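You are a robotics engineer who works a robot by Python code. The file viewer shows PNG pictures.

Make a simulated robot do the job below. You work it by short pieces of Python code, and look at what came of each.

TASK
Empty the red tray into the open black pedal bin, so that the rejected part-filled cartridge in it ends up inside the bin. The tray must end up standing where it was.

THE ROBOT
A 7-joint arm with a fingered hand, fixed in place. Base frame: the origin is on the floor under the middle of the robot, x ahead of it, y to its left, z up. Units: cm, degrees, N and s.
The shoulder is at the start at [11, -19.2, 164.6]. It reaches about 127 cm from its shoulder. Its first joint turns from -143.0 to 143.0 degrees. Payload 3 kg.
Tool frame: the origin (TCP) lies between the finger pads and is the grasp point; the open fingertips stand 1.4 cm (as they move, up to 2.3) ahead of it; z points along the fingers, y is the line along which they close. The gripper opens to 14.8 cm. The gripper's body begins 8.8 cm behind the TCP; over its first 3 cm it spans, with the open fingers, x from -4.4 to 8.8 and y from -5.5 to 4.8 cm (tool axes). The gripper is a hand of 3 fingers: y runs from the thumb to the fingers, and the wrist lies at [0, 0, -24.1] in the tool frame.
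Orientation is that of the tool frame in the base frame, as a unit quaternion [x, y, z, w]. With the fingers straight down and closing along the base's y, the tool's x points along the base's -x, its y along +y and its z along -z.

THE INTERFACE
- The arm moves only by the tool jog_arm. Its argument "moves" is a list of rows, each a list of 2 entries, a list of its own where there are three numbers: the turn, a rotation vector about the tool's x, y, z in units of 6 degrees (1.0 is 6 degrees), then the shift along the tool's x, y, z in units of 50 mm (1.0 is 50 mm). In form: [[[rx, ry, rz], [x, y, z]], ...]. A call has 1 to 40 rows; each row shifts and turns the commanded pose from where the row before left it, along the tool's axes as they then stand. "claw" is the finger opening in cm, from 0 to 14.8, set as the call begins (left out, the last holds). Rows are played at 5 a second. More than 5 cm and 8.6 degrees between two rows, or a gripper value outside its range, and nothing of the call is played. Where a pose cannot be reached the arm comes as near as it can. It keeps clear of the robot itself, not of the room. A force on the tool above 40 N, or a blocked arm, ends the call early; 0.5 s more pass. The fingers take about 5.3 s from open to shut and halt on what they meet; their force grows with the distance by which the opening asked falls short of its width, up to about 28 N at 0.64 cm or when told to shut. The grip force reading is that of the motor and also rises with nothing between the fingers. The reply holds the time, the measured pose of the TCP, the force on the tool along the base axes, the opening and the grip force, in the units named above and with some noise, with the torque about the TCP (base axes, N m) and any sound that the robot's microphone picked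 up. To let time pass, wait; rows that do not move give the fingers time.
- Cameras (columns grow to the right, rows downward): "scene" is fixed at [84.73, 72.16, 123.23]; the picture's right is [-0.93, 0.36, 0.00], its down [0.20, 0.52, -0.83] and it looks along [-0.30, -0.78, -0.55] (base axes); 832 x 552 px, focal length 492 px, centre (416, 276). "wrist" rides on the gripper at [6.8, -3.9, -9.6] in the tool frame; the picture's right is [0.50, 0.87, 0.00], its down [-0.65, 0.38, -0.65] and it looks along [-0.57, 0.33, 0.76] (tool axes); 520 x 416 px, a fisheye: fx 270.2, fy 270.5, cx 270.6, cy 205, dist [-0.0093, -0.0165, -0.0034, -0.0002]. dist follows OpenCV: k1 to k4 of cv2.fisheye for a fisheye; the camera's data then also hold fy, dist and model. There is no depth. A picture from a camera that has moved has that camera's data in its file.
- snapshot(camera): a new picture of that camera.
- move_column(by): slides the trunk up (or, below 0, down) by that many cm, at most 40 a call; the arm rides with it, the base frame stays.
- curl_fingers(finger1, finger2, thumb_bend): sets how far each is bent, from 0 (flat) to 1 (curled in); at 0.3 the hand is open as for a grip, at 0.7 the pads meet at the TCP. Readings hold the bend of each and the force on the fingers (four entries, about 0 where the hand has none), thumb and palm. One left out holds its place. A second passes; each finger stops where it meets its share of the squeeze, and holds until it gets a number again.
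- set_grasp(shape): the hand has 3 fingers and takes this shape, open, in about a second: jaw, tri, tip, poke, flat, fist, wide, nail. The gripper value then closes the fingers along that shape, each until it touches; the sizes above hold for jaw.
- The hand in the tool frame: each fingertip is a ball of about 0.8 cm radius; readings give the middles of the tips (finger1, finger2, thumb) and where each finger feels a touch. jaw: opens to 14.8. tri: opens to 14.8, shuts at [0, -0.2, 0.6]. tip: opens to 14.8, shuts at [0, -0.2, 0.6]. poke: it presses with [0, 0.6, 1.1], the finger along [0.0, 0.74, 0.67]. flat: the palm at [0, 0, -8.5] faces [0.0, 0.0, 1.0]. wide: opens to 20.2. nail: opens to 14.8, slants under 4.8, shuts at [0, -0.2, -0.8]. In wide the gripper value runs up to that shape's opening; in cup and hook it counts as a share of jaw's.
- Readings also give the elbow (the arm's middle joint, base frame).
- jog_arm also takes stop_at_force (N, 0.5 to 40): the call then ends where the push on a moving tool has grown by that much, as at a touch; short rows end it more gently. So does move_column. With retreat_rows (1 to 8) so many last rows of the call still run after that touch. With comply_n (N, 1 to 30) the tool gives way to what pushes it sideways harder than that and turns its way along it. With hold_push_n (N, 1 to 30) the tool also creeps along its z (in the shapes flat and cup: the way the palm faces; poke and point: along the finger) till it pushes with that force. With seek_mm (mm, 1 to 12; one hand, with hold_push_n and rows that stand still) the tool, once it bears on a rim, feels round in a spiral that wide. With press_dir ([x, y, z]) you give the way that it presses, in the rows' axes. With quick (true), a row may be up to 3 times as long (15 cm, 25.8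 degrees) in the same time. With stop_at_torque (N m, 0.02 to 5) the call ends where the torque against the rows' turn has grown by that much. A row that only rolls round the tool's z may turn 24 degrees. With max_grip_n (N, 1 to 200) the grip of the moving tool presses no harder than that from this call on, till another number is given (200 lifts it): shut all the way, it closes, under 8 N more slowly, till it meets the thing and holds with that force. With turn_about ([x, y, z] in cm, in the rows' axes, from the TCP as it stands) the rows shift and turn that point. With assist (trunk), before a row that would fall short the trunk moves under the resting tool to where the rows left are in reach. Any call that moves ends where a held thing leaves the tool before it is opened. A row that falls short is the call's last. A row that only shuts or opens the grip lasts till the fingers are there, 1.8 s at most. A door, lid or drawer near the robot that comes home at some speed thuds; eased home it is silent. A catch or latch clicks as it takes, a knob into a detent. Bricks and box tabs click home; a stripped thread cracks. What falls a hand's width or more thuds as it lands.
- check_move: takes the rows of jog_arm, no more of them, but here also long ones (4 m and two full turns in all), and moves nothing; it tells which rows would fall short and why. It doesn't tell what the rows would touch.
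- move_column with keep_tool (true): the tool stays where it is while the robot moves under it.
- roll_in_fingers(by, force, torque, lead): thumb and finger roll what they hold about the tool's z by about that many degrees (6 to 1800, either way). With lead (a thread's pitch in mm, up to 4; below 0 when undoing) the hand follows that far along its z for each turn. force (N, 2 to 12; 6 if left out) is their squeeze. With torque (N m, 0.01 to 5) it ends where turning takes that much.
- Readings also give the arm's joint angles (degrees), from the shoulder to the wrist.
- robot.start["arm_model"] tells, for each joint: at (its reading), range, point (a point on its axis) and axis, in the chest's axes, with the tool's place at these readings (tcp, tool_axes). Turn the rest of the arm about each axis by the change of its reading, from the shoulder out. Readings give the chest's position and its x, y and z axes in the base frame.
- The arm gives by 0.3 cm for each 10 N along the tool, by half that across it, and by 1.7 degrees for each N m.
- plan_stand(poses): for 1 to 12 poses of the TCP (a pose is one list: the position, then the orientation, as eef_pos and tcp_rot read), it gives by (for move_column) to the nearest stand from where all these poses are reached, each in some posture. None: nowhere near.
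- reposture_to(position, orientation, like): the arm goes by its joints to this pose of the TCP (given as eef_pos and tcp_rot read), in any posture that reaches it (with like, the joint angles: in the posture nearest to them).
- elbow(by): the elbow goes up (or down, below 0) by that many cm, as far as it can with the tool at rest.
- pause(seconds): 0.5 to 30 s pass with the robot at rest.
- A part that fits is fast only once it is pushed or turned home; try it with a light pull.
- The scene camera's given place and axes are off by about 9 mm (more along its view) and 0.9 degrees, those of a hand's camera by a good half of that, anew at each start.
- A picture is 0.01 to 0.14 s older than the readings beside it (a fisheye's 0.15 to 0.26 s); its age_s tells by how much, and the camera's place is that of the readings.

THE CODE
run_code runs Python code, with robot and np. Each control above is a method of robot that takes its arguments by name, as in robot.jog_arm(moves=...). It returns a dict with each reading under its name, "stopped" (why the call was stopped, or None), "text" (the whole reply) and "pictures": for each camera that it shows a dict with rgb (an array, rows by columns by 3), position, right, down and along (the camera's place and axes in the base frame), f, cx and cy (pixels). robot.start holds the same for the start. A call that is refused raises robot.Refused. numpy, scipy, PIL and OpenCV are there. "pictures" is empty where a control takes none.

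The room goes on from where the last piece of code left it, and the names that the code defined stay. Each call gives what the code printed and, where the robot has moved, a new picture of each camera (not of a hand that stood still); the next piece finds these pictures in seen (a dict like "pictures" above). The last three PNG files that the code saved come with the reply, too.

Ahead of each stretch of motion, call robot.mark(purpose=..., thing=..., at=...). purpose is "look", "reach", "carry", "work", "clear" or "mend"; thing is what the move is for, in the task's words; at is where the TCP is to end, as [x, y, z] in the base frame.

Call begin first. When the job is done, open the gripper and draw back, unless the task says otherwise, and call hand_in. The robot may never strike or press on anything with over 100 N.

Request:
begin()

```text
The code runs in /workdir/runs/start0.
time: 0.0
eef_pos: [66.41, 33.85, 99.4]
tcp_rot: [0.001, 1.0, -0.001, -0.001]
contact_force: [0.2, 0.2, -0.9]
ft_torque: [-0.03, -0.02, 0.01]
width: 14.79
finger_force: 0.0
shape: jaw
bend: [0.3, 0.3, 0.3]
finger forces: [0.0, 0.0, 0.0, 0.0, 0.0, 0.0]
fingertips: [[7.13, 4.06, 0.62], [-7.12, 4.11, 0.55], [-0.05, -8.17, 0.6]]
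joint angles: [-8.8, 22.0, -23.7, 5.7, -17.6, -31.9, -38.1]
elbow: [50.01, 13.19, 132.4]
trunk travel left (down, up): [-76.4, 12.6]
chest position: [0.25, 0.14, 156.2]
chest axes: [[1.0, -0.0004, -0.0018], [0.0004, 1.0, 0.0], [0.0018, 0.0, 1.0]]
at 0 s; pictures: scene, wrist
```

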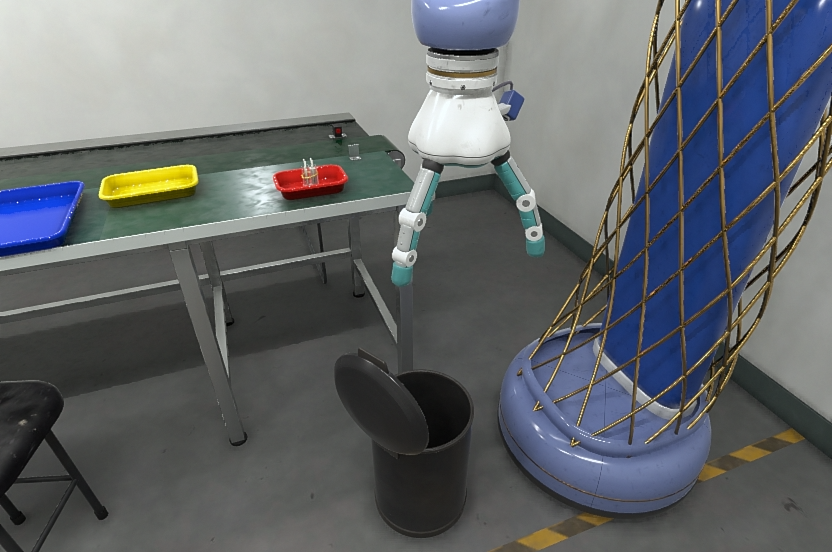

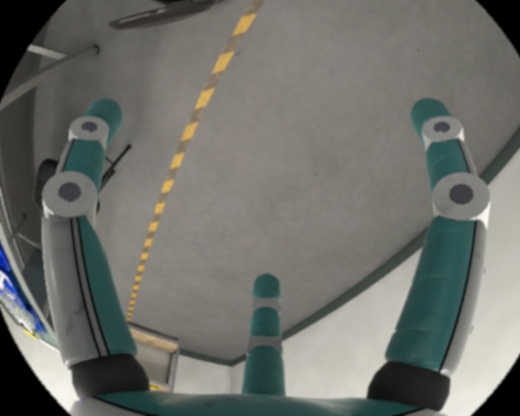

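```python
from PIL import Image
import json
s=robot.start
for k,v in s.items():
    if k!='pictures': print(k,':',v)
for c,p in s['pictures'].items():
    print(c,{k:(v if k!='rgb' else v.shape) for k,v in p.items()})
im=Image.fromarray(s['pictures']['scene']['rgb'])
im.crop((250,120,420,240)).resize((1360,960),Image.BICUBIC).save('a.png')
im.crop((300,320,520,552)).resize((1100,1160),Image.BICUBIC).save('b.png')
im.resize((1664,1104),Image.BICUBIC).save('c.png')
```

```text
stopped : None
text : time: 0.0
eef_pos: [66.41, 33.85, 99.4]
tcp_rot: [0.001, 1.0, -0.001, -0.001]
contact_force: [0.2, 0.2, -0.9]
ft_torque: [-0.03, -0.02, 0.01]
width: 14.79
finger_force: 0.0
shape: jaw
bend: [0.3, 0.3, 0.3]
finger forces: [0.0, 0.0, 0.0, 0.0, 0.0, 0.0]
fingertips: [[7.13, 4.06, 0.62], [-7.12, 4.11, 0.55], [-0.05, -8.17, 0.6]]
joint angles: [-8.8, 22.0, -23.7, 5.7, -17.6, -31.9, -38.1]
elbow: [50.01, 13.19, 132.4]
trunk travel left (down, up): [-76.4, 12.6]
chest position: [0.25, 0.14, 156.2]
chest axes: [[1.0, -0.0004, -0.0018], [0.0004, 1.0, 0.0], [0.0018, 0.0, 1.0]]
time : 0.0
eef_pos : [66.41, 33.85, 99.4]
tcp_rot : [0.001, 1.0, -0.001, -0.001]
contact_force : [0.2, 0.2, -0.9]
ft_torque : [-0.03, -0.02, 0.01]
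width : 14.79
finger_force : 0.0
shape : jaw
bend : [0.3, 0.3, 0.3]
finger forces : [0.0, 0.0, 0.0, 0.0, 0.0, 0.0]
fingertips : [[7.13, 4.06, 0.62], [-7.12, 4.11, 0.55], [-0.05, -8.17, 0.6]]
joint angles : [-8.8, 22.0, -23.7, 5.7, -17.6, -31.9, -38.1]
elbow : [50.01, 13.19, 132.4]
trunk travel left (down, up) : [-76.4, 12.6]
chest position : [0.25, 0.14, 156.2]
chest axes : [[1.0, -0.0004, -0.0018], [0.0004, 1.0, 0.0], [0.0018, 0.0, 1.0]]
arm_model : {'at': [-8.79, 21.97, -23.73, 5.73, -17.62, -31.92, -38.13], 'range': [[-141.0, 141.0], [-24.0, 37.0], [-36.0, 36.0], [-17.0, 37.0], [-164.0, 164.0], [-39.0, 39.0], [-172.0, 172.0]], 'point': [[10.71, -19.21, 8.53], [19.14, -17.91, -13.06], [32.41, -12.62, -19.26], [49.88, 13.39, -23.55], [54.77, 19.61, -22.74], [65.98, 33.82, -32.29], [65.99, 33.82, -38.29]], 'axis': [[0.0018, 0.0, -1.0], [0.4582, -2.9648, 0.0008], [-0.8039, -0.1247, -1.8271], [3.0739, -2.2618, -1.1981], [0.6151, 0.7818, 0.1021], [2.3575, -1.8553, 0.0052], [0.0024, 0.0002, -1.0]], 'slides': [False, False, False, False, False, False, False], 'tcp': [66.03, 33.83, -56.36], 'tool_axes': [[-1.0, 0.0012, -0.0024], [0.0012, 1.0, 0.0002], [0.0024, 0.0002, -1.0]]}
scene {'position': array([ 84.73,  72.16, 123.23]), 'right': array([-0.9348,  0.3552,  0.    ]), 'down': array([ 0.1968,  0.5179, -0.8325]), 'along': array([-0.2957, -0.7782, -0.554 ]), 'f': 491.6, 'cx': 416.0, 'cy': 276.0, 'age_s': 0.084, 'rgb': (552, 832, 3)}
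wrist {'position': array([ 59.71,  29.96, 109.  ]), 'right': array([-0.4983,  0.867 ,  0.001 ]), 'down': array([0.6566, 0.3766, 0.6536]), 'along': array([ 0.5663,  0.3263, -0.7569]), 'f': 270.2, 'cx': 270.6, 'cy': 205.0, 'fy': 270.5, 'dist': array([-0.0093, -0.0165, -0.0034, -0.0002]), 'model': 'fisheye', 'age_s': 0.187, 'rgb': (416, 520, 3)}
at 0 s; pictures: a.png, b.png, c.png
```

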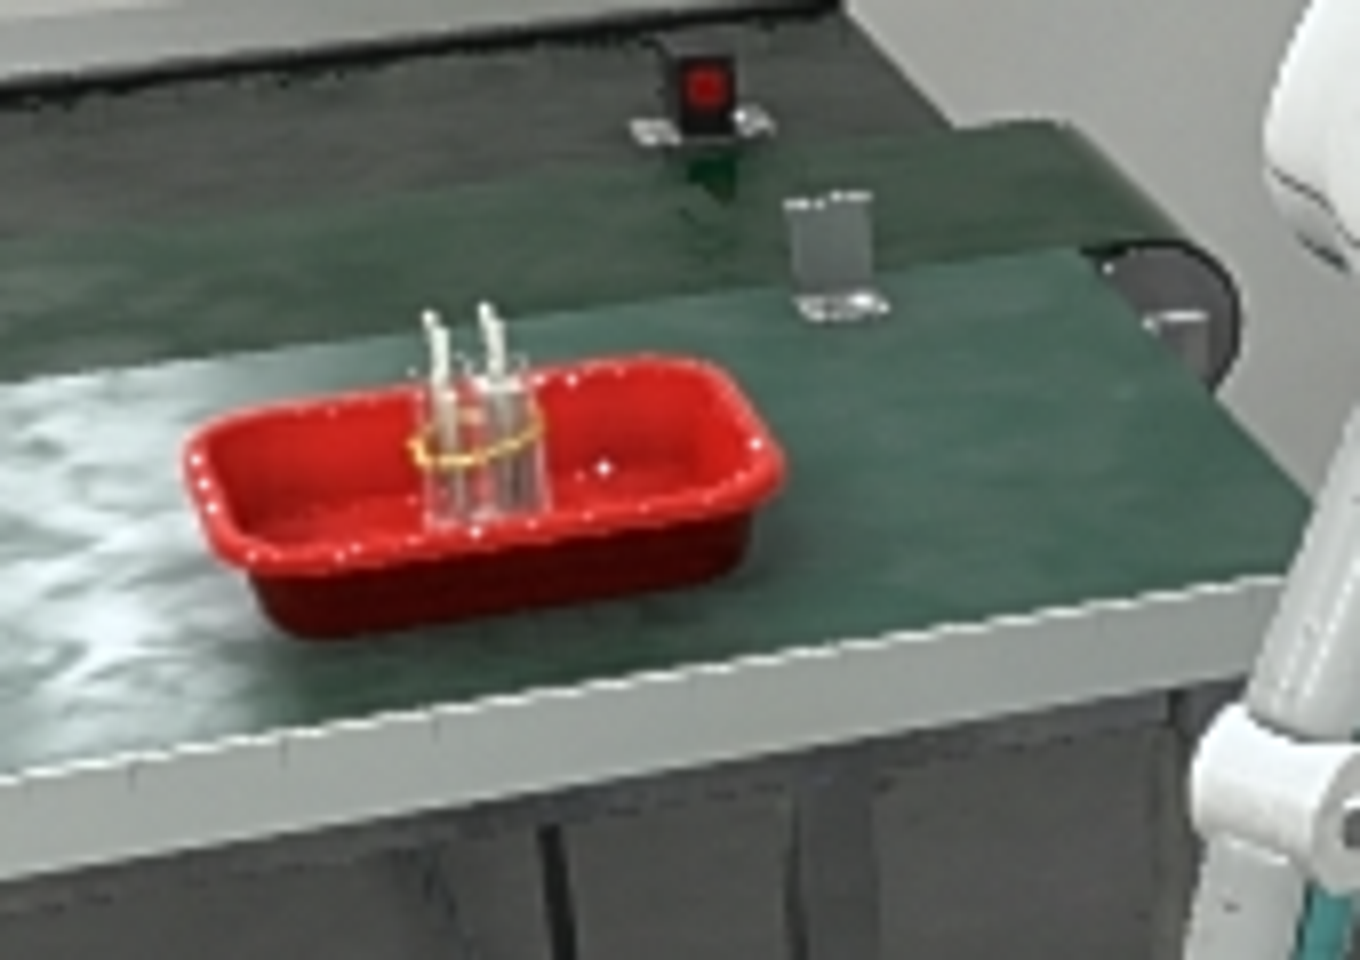

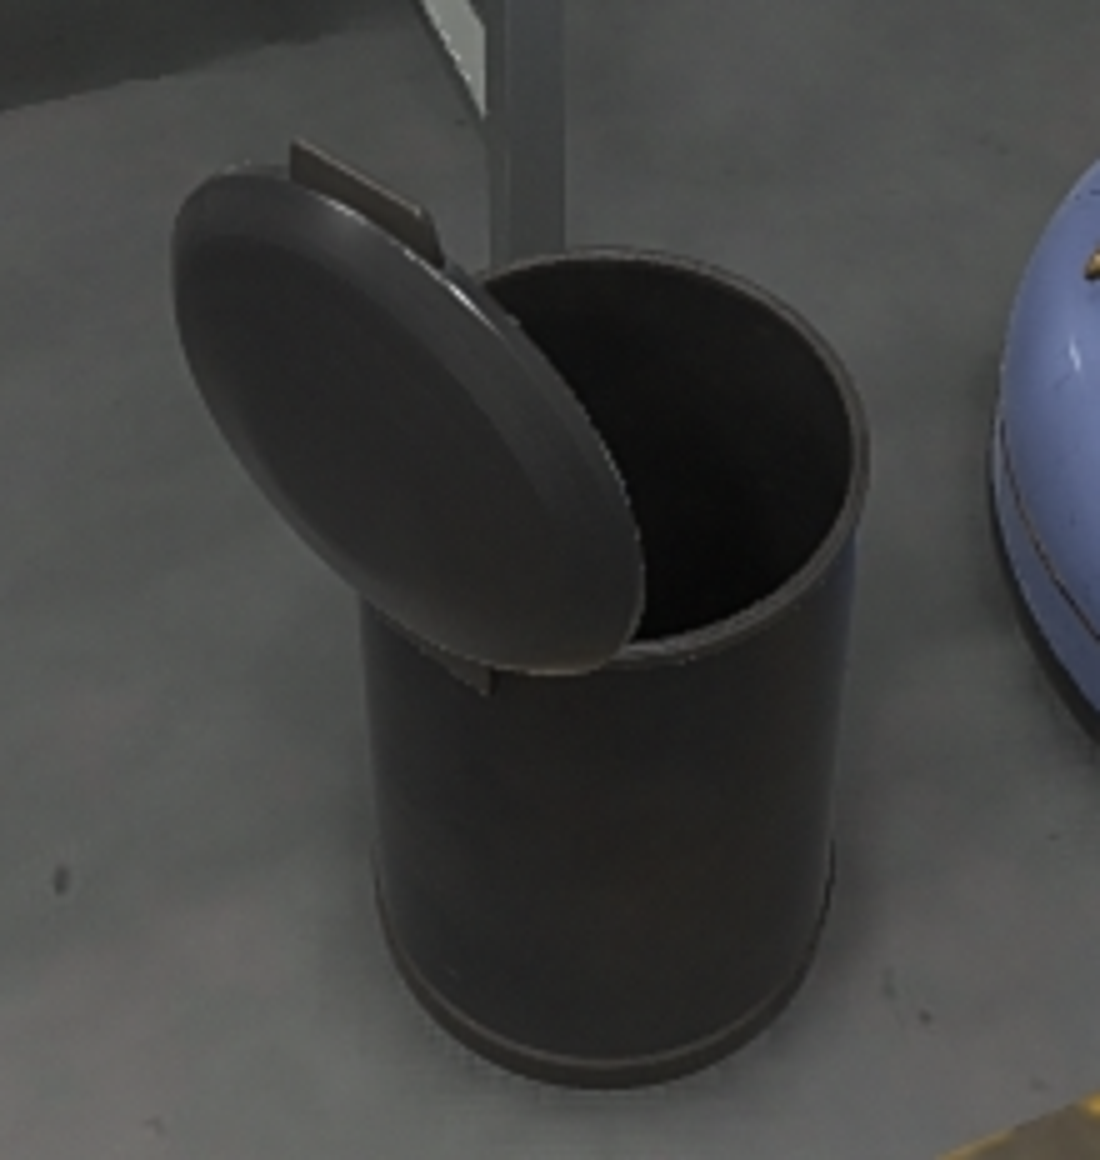

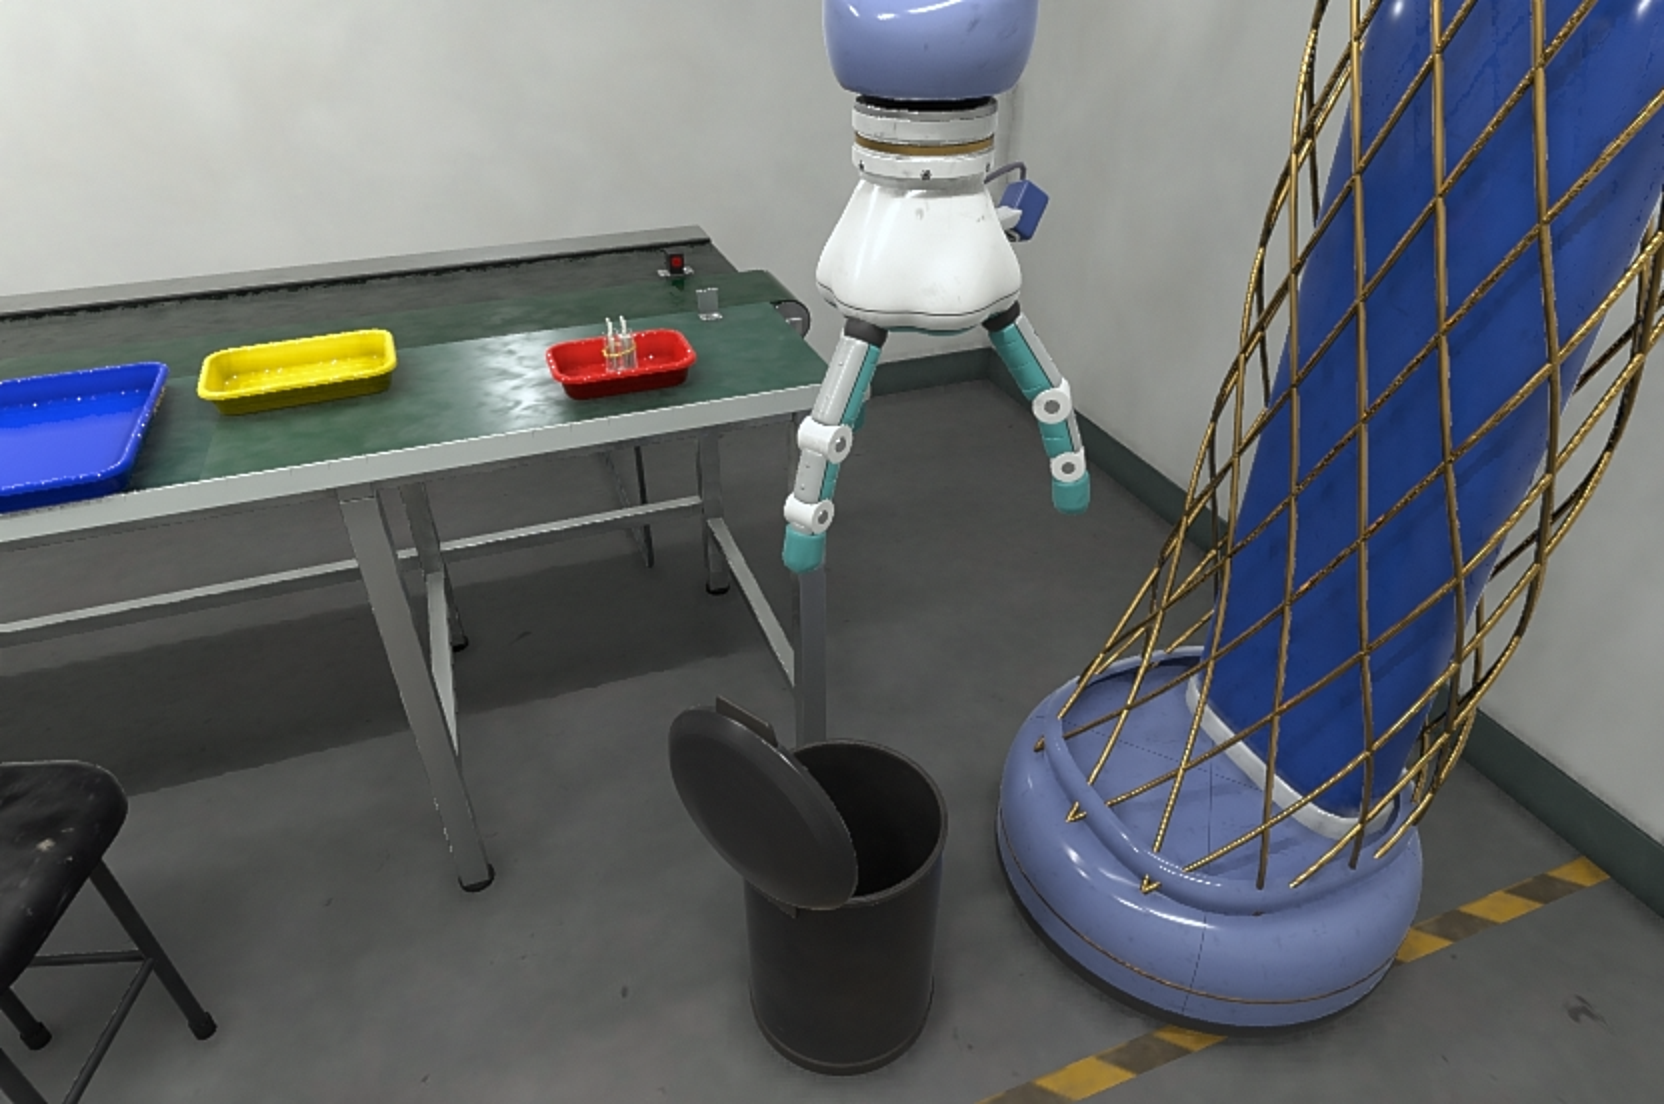

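```python
import cv2
from scipy.spatial.transform import Rotation as Rot, Slerp
from scipy.optimize import least_squares
SC=robot.start['pictures']['scene']; W0=robot.start['pictures']['wrist']
def ray(c,u,v):
    if c.get('model')=='fisheye':
        K=np.array([[c['f'],0,c['cx']],[0,c['fy'],c['cy']],[0,0,1.]])
        x=(u-c['cx'])/c['f'];y=(v-c['cy'])/c['fy'];td=np.hypot(x,y);t=td
        k=c['dist']
        for i in range(30):
            f=t*(1+k[0]*t**2+k[1]*t**4+k[2]*t**6+k[3]*t**8)-td
            t-=f/(1+3*k[0]*t**2+5*k[1]*t**4+7*k[2]*t**6+9*k[3]*t**8)
        d=np.array([np.sin(t)*x/max(td,1e-9),np.sin(t)*y/max(td,1e-9),np.cos(t)])
    else:
        d=np.array([(u-c['cx'])/c['f'],(v-c['cy'])/c['f'],1])
    d=d[0]*np.array(c['right'])+d[1]*np.array(c['down'])+d[2]*np.array(c['along'])
    return np.array(c['position']),d/np.linalg.norm(d)
def onz(c,u,v,z):
    o,d=ray(c,u,v);return o+d*(z-o[2])/d[2]
def proj(c,P):
    P=np.atleast_2d(P)-np.array(c['position'])
    x=P@np.array(c['right']);y=P@np.array(c['down']);z=P@np.array(c['along'])
    if c.get('model')=='fisheye':
        r=np.hypot(x,y);t=np.arctan2(r,z);k=c['dist']
        td=t*(1+k[0]*t**2+k[1]*t**4+k[2]*t**6+k[3]*t**8)
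        return np.c_[c['cx']+c['f']*td*x/r,c['cy']+c['fy']*td*y/r]
    return np.c_[c['cx']+c['f']*x/z,c['cy']+c['f']*y/z]
np.set_printoptions(precision=2,suppress=True,linewidth=160)
r=robot.snapshot(camera='scene'); print(r.keys(), r['text'])
ims=[robot.snapshot(camera='scene')['pictures']['scene']['rgb'].astype(float) for i in range(6)]
avg=np.mean(ims,0); SC0=avg.copy()
def crop(a,box,s,name,g=1.0):
    a=(255*(np.clip(a,0,255)/255.)**g).astype(np.uint8)
    Image.fromarray(a).crop(box).resize(((box[2]-box[0])*s,(box[3]-box[1])*s),Image.BICUBIC).save(name)
crop(avg,(260,145,360,210),14,'a.png',0.8)
crop(avg,(150,180,450,460),4,'b.png',0.7)
print('leg foot',onz(SC,238,441,0),'rear',onz(SC,359,295,0),onz(SC,229,323,0))
for z in (70,75,80,85,90):
    print(z,onz(SC,0,258,z),onz(SC,180,228,z),onz(SC,410,192,z),'tray',onz(SC,311,190,z))
# bin
base=[(300+x/5,320+y/5) for x,y in [(378,910),(400,975),(450,1035),(520,1072),(610,1088),(700,1068),(770,1015),(815,945),(833,880)]]
rim=[(300+x/5,320+y/5) for x,y in [(490,270),(550,250),(620,245),(700,260),(780,300),(840,365),(868,450),(855,530),(800,605),(730,648),(660,668)]]
def circ(P):
    A=np.c_[2*P[:,0],2*P[:,1],np.ones(len(P))];b=(P[:,:2]**2).sum(1)
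    x=np.linalg.lstsq(A,b,rcond=None)[0];R=np.sqrt(x[2]+x[0]**2+x[1]**2)
    return x[:2],R,np.std(np.linalg.norm(P[:,:2]-x[:2],axis=1))
print(circ(np.array([onz(SC,*p,0) for p in base])))
for z in (30,35,38,40,42,45): print(z,circ(np.array([onz(SC,*p,z) for p in rim])))
```

```text
dict_keys(['stopped', 'text', 'taken', 'pictures']) taken
leg foot [100.82 -36.22   0.  ] rear [ 46.95 -95.89   0.  ] [100.04 -95.84   0.  ]
70 [134.36 -39.46  70.  ] [ 99.8  -40.36  70.  ] [ 43.63 -40.44  70.  ] tray [ 67.72 -50.98  70.  ]
75 [129.7  -28.97  75.  ] [ 98.39 -29.8   75.  ] [ 47.49 -29.87  75.  ] tray [ 69.32 -39.41  75.  ]
80 [125.04 -18.49  80.  ] [ 96.97 -19.23  80.  ] [ 51.35 -19.29  80.  ] tray [ 70.92 -27.84  80.  ]
85 [120.38  -8.    85.  ] [95.55 -8.66 85.  ] [55.21 -8.71 85.  ] tray [ 72.52 -16.28  85.  ]
90 [115.71   2.48  90.  ] [94.14  1.91 90.  ] [59.07  1.86 90.  ] tray [74.11 -4.71 90.  ]
(array([55.62, -1.2 ]), np.float64(12.406809692481245), np.float64(0.10312236113985206))
30 (array([54.69, -4.14]), np.float64(13.192781157660772), np.float64(0.15569170661556808))
35 (array([56.3 , -0.04]), np.float64(12.485241676932791), np.float64(0.14734183497464703))
38 (array([57.27,  2.41]), np.float64(12.06071798849541), np.float64(0.14233191199004727))
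40 (array([57.91,  4.05]), np.float64(11.77770219620425), np.float64(0.13899196333373923))
42 (array([58.56,  5.68]), np.float64(11.49468640391293), np.float64(0.1356520146774082))
45 (array([59.52,  8.14]), np.float64(11.070162715475965), np.float64(0.13064209169290084))
at 0 s; pictures: a.png, b.png
```

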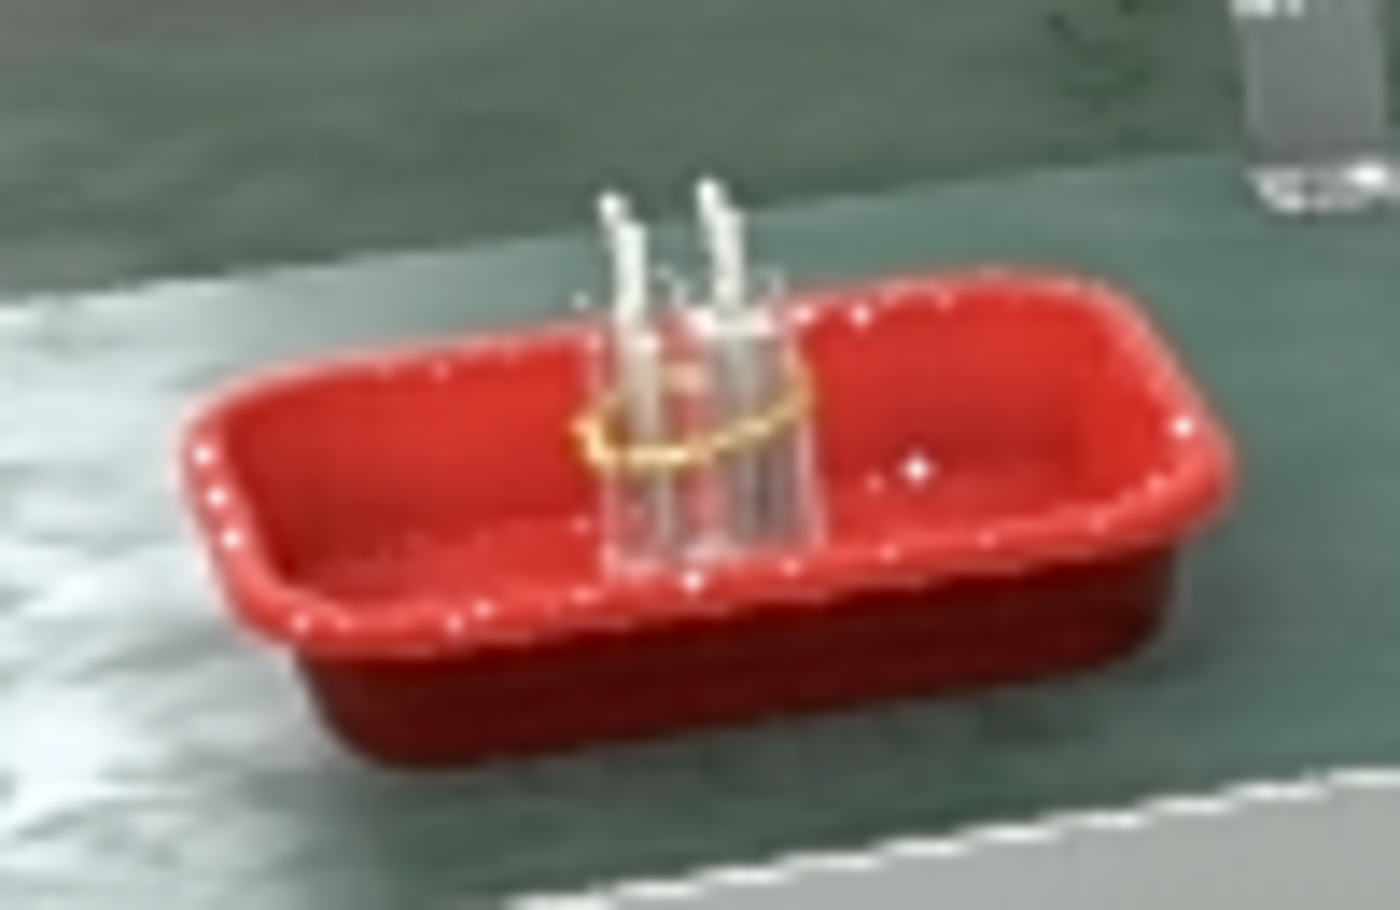

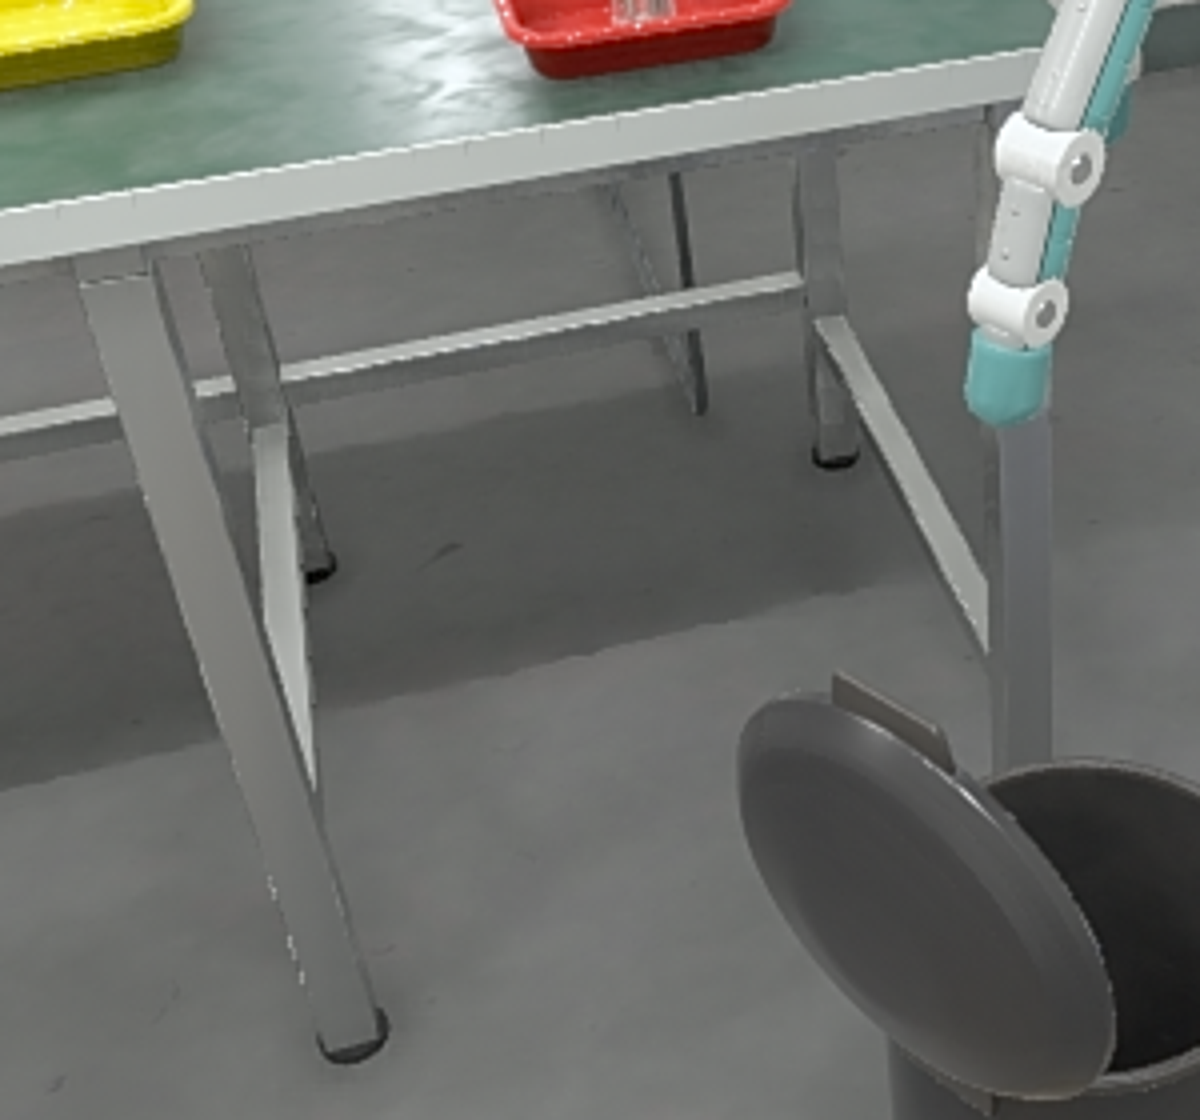

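```python
def tri(obs):
    A=np.zeros((3,3));b=np.zeros(3)
    for c,u,v in obs:
        o,d=ray(c,u,v);M=np.eye(3)-np.outer(d,d);A+=M;b+=M@o
    P=np.linalg.solve(A,b)
    return P,[np.round(proj(c,P)[0]-[u,v],1) for c,u,v in obs]
rimpx=[(260+x/14-.5,145+y/14-.5) for x,y in [(180,440),(215,395),(290,362),(420,343),(560,325),(850,288),(1000,270),(1090,280),(1140,310),(1190,385),(1232,455),(1215,505),(1160,540),(1000,568),(800,598),(600,628),(420,655),(300,648),(235,610),(205,530)]]
for z in (77,78,79):
    P=np.array([onz(SC,*p,z) for p in rimpx]);print(z,P.min(0),P.max(0),P.max(0)-P.min(0))
for z in (73,74,75): print(z,[onz(SC,260+x/14-.5,145+y/14-.5,z) for x,y in [(420,770),(750,722),(1090,672)]])
wi=np.mean([robot.snapshot(camera='wrist')['pictures']['wrist']['rgb'].astype(float) for i in range(4)],0)
crop(wi,(0,0,280,120),5,'a.png',0.8)
crop(avg,(320,335,490,475),8,'b.png',0.55)
print('hinge corner',onz(SC,398,455,33))
for z in (54,56,58,60): print(z,onz(SC,358.6,348,z),onz(SC,385,362,z))
def pourR(az,th):
    return Rot.from_euler('z',az,degrees=True)*Rot.from_euler('y',-th,degrees=True)*Rot.from_quat([0,1,0,0])
print(robot.plan_stand(poses=[[69,-39,77]+list(pourR(0,0).as_quat())])['text'])
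for az in (0,30,60,90):
    print(az,robot.plan_stand(poses=[[56,-1,53]+list(pourR(az,125).as_quat()),[57,0,56]+list(pourR(az,90).as_quat()),[60,2,68]+list(pourR(az,45).as_quat()),[62,2,85]+list(pourR(az,0).as_quat()),[69,-39,77]+list(pourR(0,0).as_quat())])['text'])
```

```text
77 [ 60.07 -49.66  77.  ] [ 77.31 -35.81  77.  ] [17.24 13.84  0.  ]
78 [ 60.6  -47.02  78.  ] [ 77.47 -33.48  78.  ] [16.87 13.54  0.  ]
79 [ 61.14 -44.39  79.  ] [ 77.63 -31.14  79.  ] [16.5  13.24  0.  ]
73 [array([ 74.58, -40.29,  73.  ]), array([ 68.9 , -40.24,  73.  ]), array([ 62.87, -40.21,  73.  ])]
74 [array([ 74.78, -38.05,  74.  ]), array([ 69.21, -38.  ,  74.  ]), array([ 63.3 , -37.97,  74.  ])]
75 [array([ 74.98, -35.81,  75.  ]), array([ 69.53, -35.76,  75.  ]), array([ 63.74, -35.73,  75.  ])]
hinge corner [64.75  8.72 33.  ]
54 [68.58 -4.02 54.  ] [64.71  1.9  54.  ]
56 [69.04 -1.82 56.  ] [65.29  3.93 56.  ]
58 [69.51  0.38 58.  ] [65.87  5.96 58.  ]
60 [69.98  2.58 60.  ] [66.44  7.99 60.  ]
by: -10.0
0 by: None
30 by: None
60 by: None
90 by: None
at 0 s; pictures: scene, wrist, a.png, b.png
```

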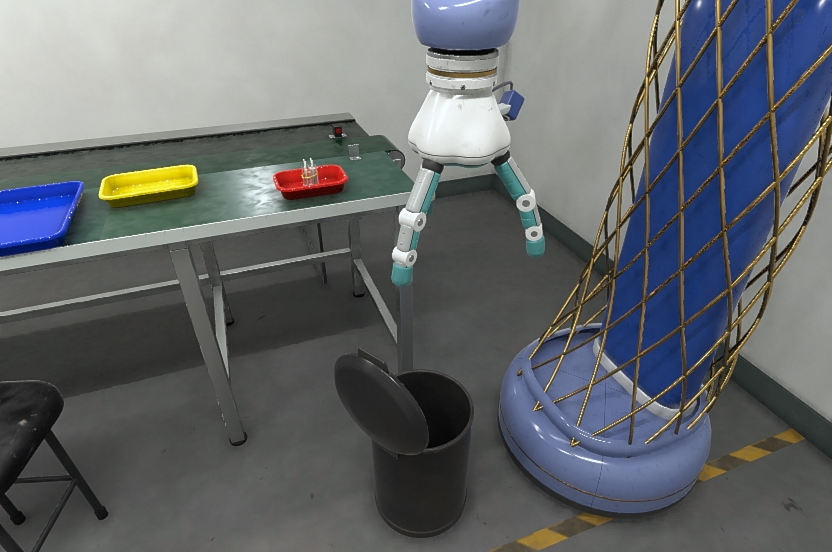

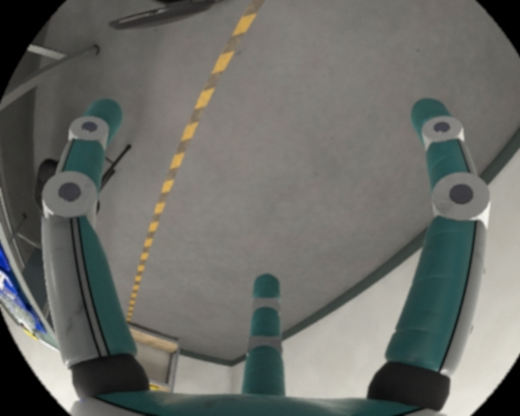

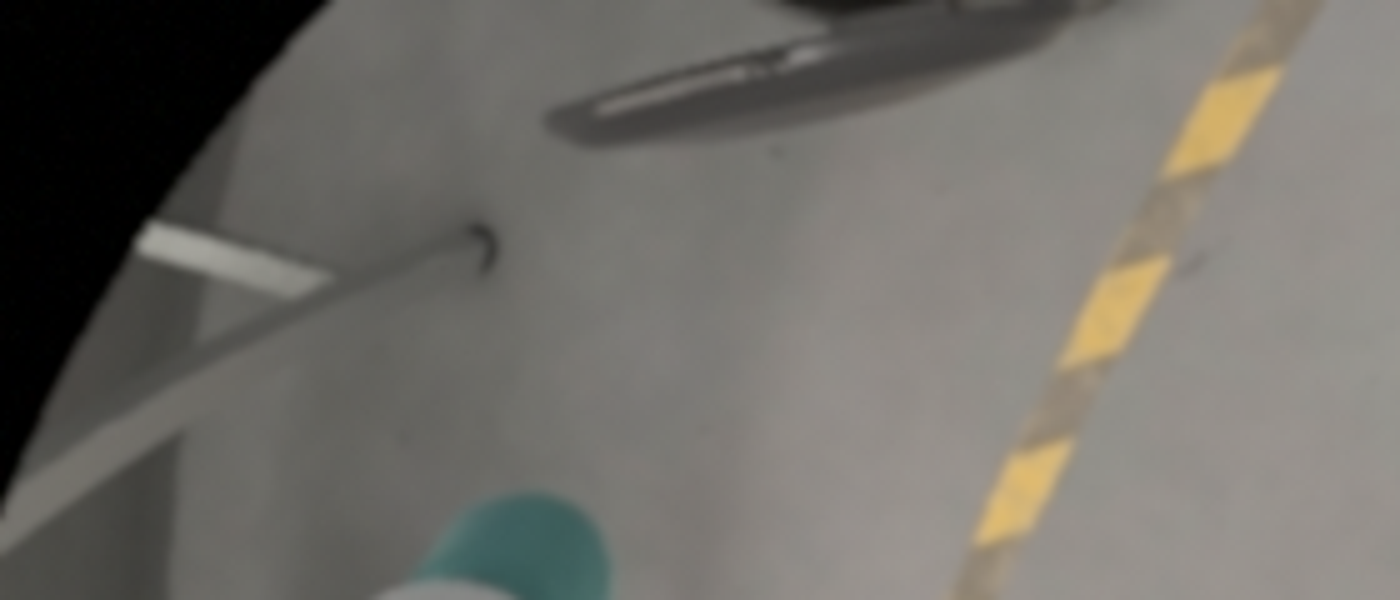

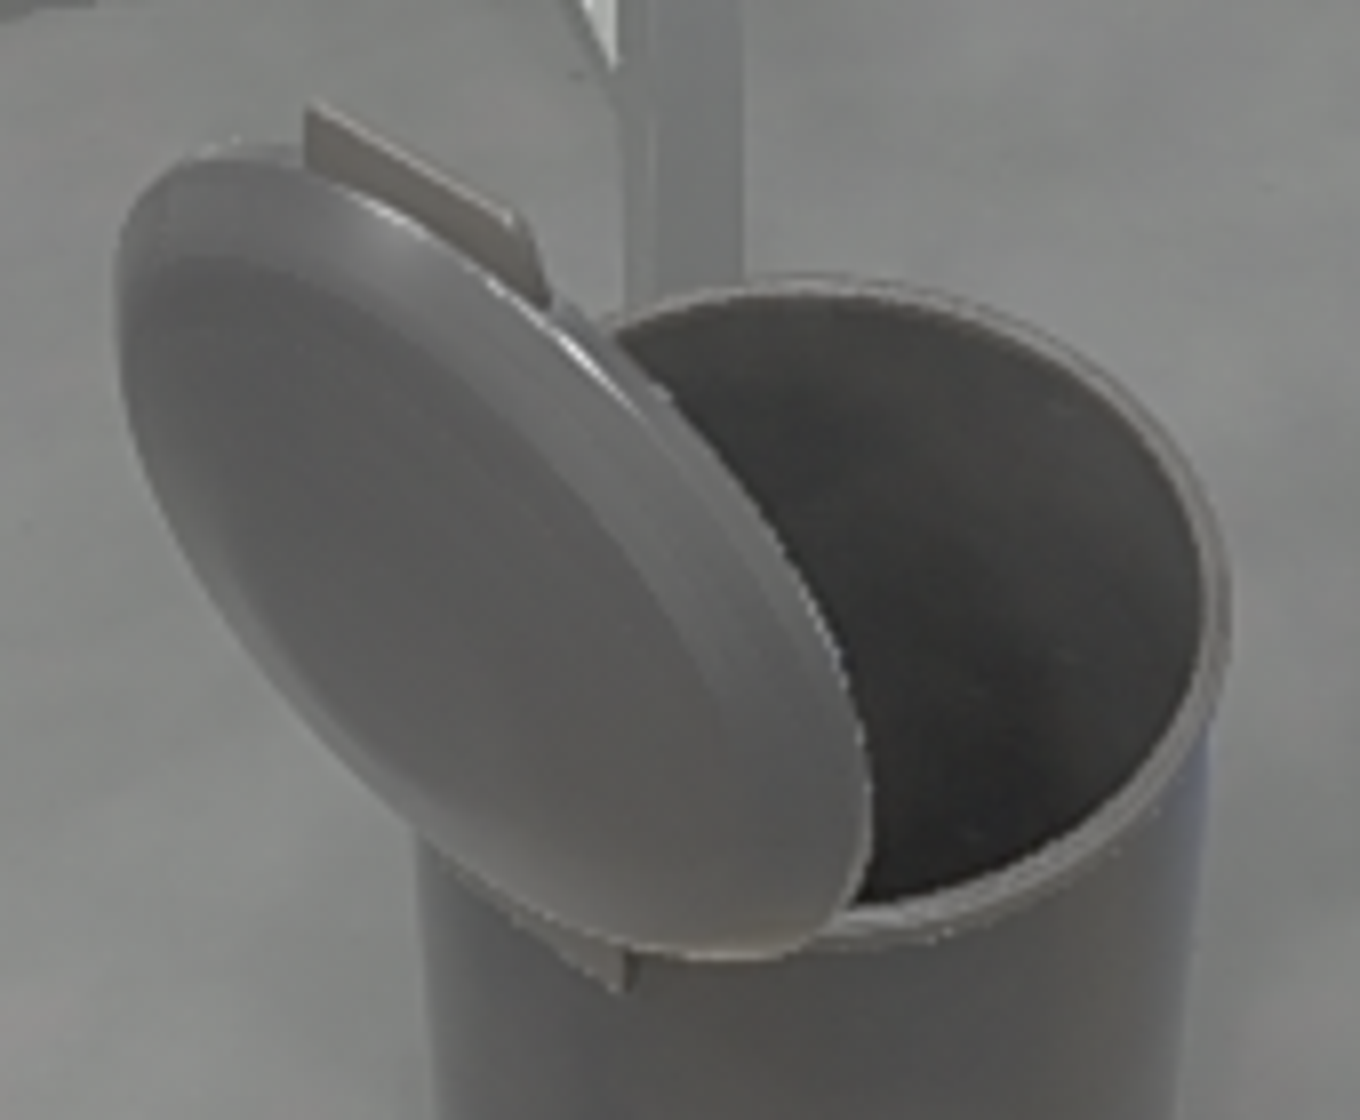

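```python
print('lid tab',tri([(SC,320+312/8-.5,335+100/8-.5),(W0,598/5-.5,108/5-.5)]),tri([(SC,320+518/8-.5,335+215/8-.5),(W0,745/5-.5,72/5-.5)]))
print('foot',tri([(SC,237.8,438.5),(W0,470/5,250/5)]))
R0=Rot.from_quat([0,1,0,0])
RG=Rot.from_euler('x',18,degrees=True)*R0
print(RG.as_matrix())
def trayR(az,th,beta=15):
    # pour direction in the tray's frame: towards -x, beta towards +y
    d=np.array([-np.cos(np.radians(beta)),np.sin(np.radians(beta)),0]);ax=np.cross([0,0,1],d)
    return Rot.from_euler('z',az+beta,degrees=True)*Rot.from_rotvec(ax*np.radians(th))
lip=np.array([-8.3,7.5,2.0])
import time
for az in (0,20,40,60,80):
  for th,zl in ((90,48),(120,46),(120,54)):
    T=trayR(az,th);p=np.array([56,-1,zl])-T.apply(lip);R=T*RG
    t=time.time()
    print(az,th,zl,p,'wrist',p+R.apply([0,0,-24.1]),robot.plan_stand(poses=[list(p)+list(R.as_quat())])['text'],round(time.time()-t,1))
```

```text
lid tab (array([70.59,  5.67, 63.  ]), [array([0.3, 0.2]), array([-0.3,  0.2])]) (array([67.55, 11.22, 63.43]), [array([-0.3, -0.2]), array([ 0.3, -0.2])])
foot (array([100.23, -33.56,   3.97]), [array([0.2, 0.2]), array([-0.2,  0.1])])
[[-1.    0.    0.  ]
 [ 0.    0.95  0.31]
 [ 0.    0.31 -0.95]]
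0 90 48 [58.   -6.1  57.96] wrist [ 35.08 -13.29  59.89] by: -30.0 0.3
0 120 46 [52.75 -6.1  55.62] wrist [ 31.94 -13.29  45.83] by: -40.0 0.0
0 120 54 [52.75 -6.1  63.62] wrist [ 31.94 -13.29  53.83] by: -40.0 0.0
20 90 48 [59.62 -5.1  57.96] wrist [ 40.54 -19.7   59.89] by: -30.0 0.1
20 120 46 [54.69 -6.9  55.62] wrist [ 37.59 -20.78  45.83] by: -50.0 0.0
20 120 54 [54.69 -6.9  63.62] wrist [ 37.59 -20.78  53.83] by: -40.0 0.1
40 90 48 [60.81 -3.62 57.96] wrist [ 47.87 -23.86  59.89] by: -40.0 0.1
40 120 46 [56.79 -6.99 55.62] wrist [ 45.47 -25.88  45.83] by: -50.0 0.0
40 120 54 [56.79 -6.99 63.62] wrist [ 45.47 -25.88  53.83] by: -40.0 0.1
60 90 48 [61.41 -1.82 57.96] wrist [ 56.18 -25.26  59.89] by: -40.0 0.1
60 120 46 [58.79 -6.36 55.62] wrist [ 54.61 -27.98  45.83] by: -50.0 0.1
60 120 54 [58.79 -6.36 63.62] wrist [ 54.61 -27.98  53.83] by: -50.0 0.1
80 90 48 [61.37  0.08 57.96] wrist [ 64.47 -23.74  59.89] by: -50.0 0.1
80 120 46 [60.45 -5.08 55.62] wrist [ 63.93 -26.83  45.83] by: -60.0 0.1
80 120 54 [60.45 -5.08 63.62] wrist [ 63.93 -26.83  53.83] by: -50.0 0.1
at 0 s; pictures: scene, wrist
```

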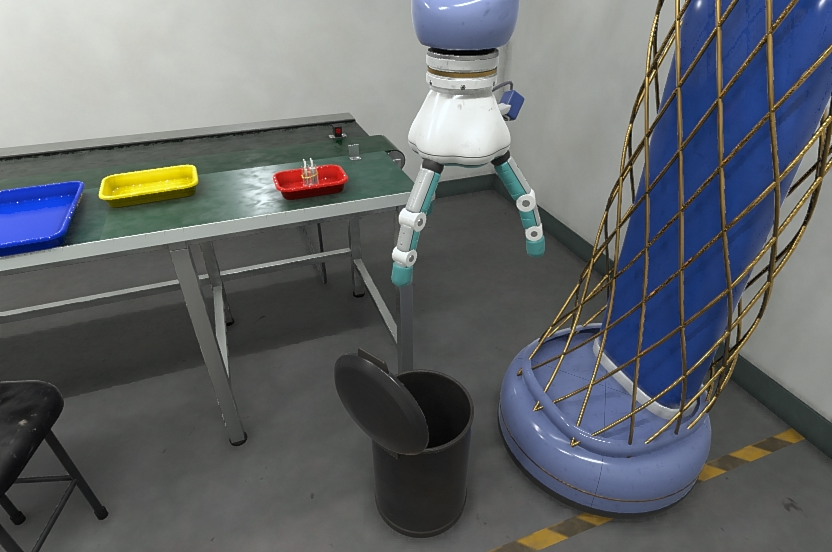

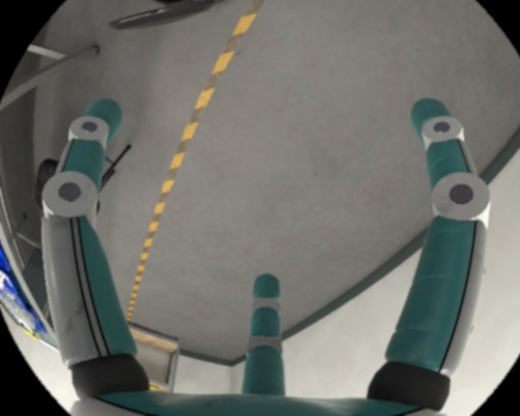

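```python
def rows_from(p,R,poses):
    rows=[]
    for q,S in poses:
        rows.append([list(map(float,np.degrees((R.inv()*S).as_rotvec())/6)),list(map(float,R.inv().apply(np.array(q)-p)/5))])
        p,R=np.array(q,float),S
    return rows
P0=np.array(robot.start['eef_pos']);RS=Rot.from_quat(robot.start['tcp_rot'])
def chk(poses,dz=0,p=P0,R=RS):
    r=robot.check_move(moves=rows_from(p,R,[(np.array(q)+[0,0,dz],S) for q,S in poses]));return r
r=chk([([69,-50,99],RG)]);print(r)
for dz in (10,15,20,25,30):
    print('grasp/carry, trunk',-dz,chk([([69,-50,88],RG),([69,-47,76],RG),([69,-47,84],RG),([62,-20,84],RG),([58,-7,84],Rot.from_euler('z',30,degrees=True)*RG)],dz)['text'])
cen=np.array([0,6.2,0])
for dz in (35,40,45,50):
  for z0 in (55,62):
    ps=[]
    for th in (0,20,40,60,80,100,120):
        T=trayR(20,th);ps.append((np.array([56,-1,z0+(55-z0)*th/120])-T.apply(cen),T*RG))
    print('pour',-dz,z0,chk(ps,dz)['text'])
```

```text
{'stopped': None, 'text': 'every row is in reach\nfingertips at the last pose, as now bent (base frame): [[61.8, -45.9, 99.7], [76.0, -45.9, 99.7], [68.9, -57.6, 95.9]]', 'every row is in reach': '', 'fingertips at the last pose, as now bent (base frame)': [[61.8, -45.9, 99.7], [76.0, -45.9, 99.7], [68.9, -57.6, 95.9]], 'pictures': {}}
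grasp/carry, trunk -10 every row is in reach
fingertips at the last pose, as now bent (base frame): [[49.7, -7.1, 94.7], [62.0, 0.1, 94.8], [61.7, -13.6, 90.9]]
grasp/carry, trunk -15 every row is in reach
fingertips at the last pose, as now bent (base frame): [[49.7, -7.1, 99.7], [62.0, 0.0, 99.8], [61.7, -13.6, 95.9]]
grasp/carry, trunk -20 would fall short: row 1, 2, 3 (row 1: joint 3, 6 at its end (1 is at the shoulder); short by 12.5 cm and 3.0 degrees; another posture of the arm reaches the last pose; with assist the robot looks for a place from which the rows are in reach)
fingertips at the last pose, as now bent (base frame): [[49.7, -7.1, 104.7], [62.0, 0.0, 104.8], [61.7, -13.6, 100.9]]
grasp/carry, trunk -25 would fall short: row 1, 2, 3, 4 (row 1: joint 3, 6 at its end (1 is at the shoulder); short by 22.6 cm and 5.0 degrees; another posture of the arm reaches the last pose; with assist the robot looks for a place from which the rows are in reach)
fingertips at the last pose, as now bent (base frame): [[49.7, -7.1, 109.7], [62.0, 0.0, 109.8], [61.7, -13.6, 105.9]]
grasp/carry, trunk -30 would fall short: row 1, 2, 3, 4, 5 (row 1: joint 3, 6 at its end (1 is at the shoulder); short by 32.3 cm and 7.0 degrees; the last pose is in reach with the trunk moved by 5.0 cm; with assist the robot looks for a place from which the rows are in reach)
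fingertips at the last pose, as now bent (base frame): [[49.7, -7.1, 114.7], [62.0, 0.0, 114.8], [61.7, -13.7, 110.9]]
pour -35 55 every row is in reach
fingertips at the last pose, as now bent (base frame): [[59.7, -3.8, 84.3], [52.0, -2.7, 96.1], [61.4, -13.2, 94.7]]
pour -35 62 every row is in reach
fingertips at the last pose, as now bent (base frame): [[59.7, -3.8, 84.3], [51.9, -2.7, 96.1], [61.3, -13.3, 94.7]]
pour -40 55 every row is in reach
fingertips at the last pose, as now bent (base frame): [[59.7, -3.8, 89.3], [51.9, -2.7, 101.1], [61.3, -13.3, 99.7]]
pour -40 62 every row is in reach
fingertips at the last pose, as now bent (base frame): [[59.6, -3.8, 89.3], [51.9, -2.7, 101.1], [61.3, -13.3, 99.7]]
pour -45 55 every row is in reach
fingertips at the last pose, as now bent (base frame): [[59.7, -3.8, 94.3], [51.9, -2.7, 106.1], [61.3, -13.3, 104.7]]
pour -45 62 would fall short: row 3, 4, 5, 6 (row 3: joint 3, 4 at its end (1 is at the shoulder); short by 0.2 cm and 4.0 degrees; another posture of the arm reaches the last pose; with assist the robot looks for a place from which the rows are in reach)
fingertips at the last pose, as now bent (base frame): [[59.6, -3.8, 94.3], [51.9, -2.7, 106.1], [61.3, -13.3, 104.7]]
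pour -50 55 would fall short: row 3, 4, 5, 6, 7 (row 3: joint 3, 4 at its end (1 is at the shoulder); short by 0.2 cm and 5.0 degrees; another posture of the arm reaches the last pose; with assist the robot looks for a place from which the rows are in reach)
fingertips at the last pose, as now bent (base frame): [[59.7, -3.8, 99.3], [51.9, -2.7, 111.1], [61.3, -13.3, 109.7]]
pour -50 62 would fall short: row 1, 3, 4, 5, 6, 7 (row 1: joint 3, 6 at its end (1 is at the shoulder); short by 3.6 cm and 3.0 degrees; another posture of the arm reaches the last pose; with assist the robot looks for a place from which the rows are in reach)
fingertips at the last pose, as now bent (base frame): [[59.6, -3.8, 99.3], [51.9, -2.7, 111.1], [61.3, -13.3, 109.7]]
at 0 s; pictures: scene, wrist
```

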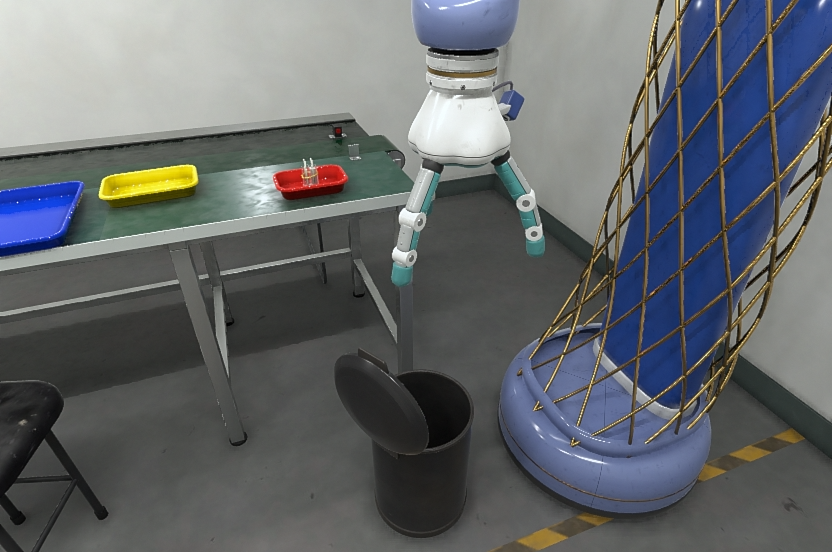

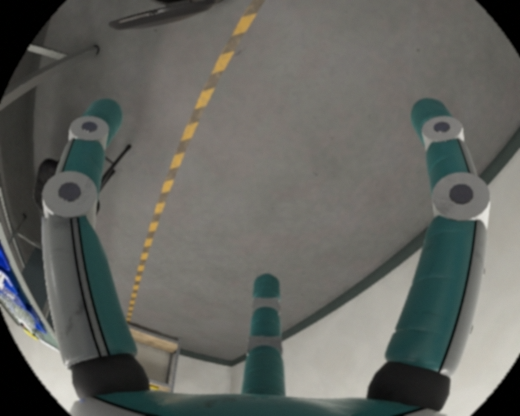

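```python
LOG=[]
def note(r):
    global last
    last=r;LOG.append(r);print(r['text']);return r
def cur(): return np.array(last['eef_pos'],float),Rot.from_quat(last['tcp_rot'])
def prof(n,ramp=4):
    w=np.array([min(1,(i+.7)/ramp,(n-i-.3)/ramp) for i in range(n)]);return np.cumsum(w)/w.sum()
def line(p,R,q,S,step=4.5,ang=6,ramp=4):
    q=np.array(q,float);L=np.linalg.norm(q-p);A=np.degrees((R.inv()*S).magnitude());n=1
    while True:
        s=prof(n,ramp);m=np.diff(np.r_[0,s]).max()
        if m*L<=step and m*A<=ang:break
        n+=1
    sl=Slerp([0,1],Rot.concatenate([R,S]))
    return [(p+(q-p)*t,sl(min(t,1))) for t in s]
last=robot.start
p,R=cur();goal=[68.8,-50.5,99]
rows=rows_from(p,R,line(p,R,goal,RG));print(len(rows));c=robot.check_move(moves=rows);print(c['text'])
assert 'every row' in c['text']
robot.mark(purpose='reach',thing='red tray',at=[68.8,-50.5,89])
note(robot.jog_arm(moves=rows,claw=5.5))
W1=robot.snapshot(camera='wrist')['pictures']['wrist'];S1=robot.snapshot(camera='scene')['pictures']['scene'];L1=last
crop(W1['rgb'],(0,0,520,416),3,'a.png')
crop(S1['rgb'],(220,0,400,210),6,'b.png')
```

```text
23
every row is in reach
fingertips at the last pose, as now bent (base frame): [[61.7, -46.4, 99.8], [75.9, -46.4, 99.8], [68.8, -58.1, 95.9]]
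time: 9.3
eef_pos: [68.86, -50.47, 98.94]
tcp_rot: [-0.003, 0.988, 0.156, -0.001]
contact_force: [1.0, -0.2, 0.1]
ft_torque: [0.0, -0.04, 0.01]
width: 5.56
finger_force: 0.0
shape: jaw
bend: [0.55, 0.55, 0.55]
finger forces: [0.0, 0.0, 0.0, 0.1, 0.1, 0.0]
fingertips: [[3.17, 1.62, 0.61], [-2.97, 1.78, 0.59], [-0.05, -3.62, 0.59]]
joint angles: [-2.4, 14.4, 30.0, 12.7, 58.1, -38.8, -116.8]
elbow: [45.36, -47.3, 127.06]
joints allow a turn about the tool's z of: [300.0, -50.0]
trunk travel left (down, up): [-76.4, 12.6]
chest position: [0.29, -0.31, 156.12]
chest axes: [[1.0, 0.0, -0.0016], [0.0, 1.0, 0.0022], [0.0016, -0.0022, 1.0]]
at 9 s; pictures: scene, wrist, a.png, b.png
```

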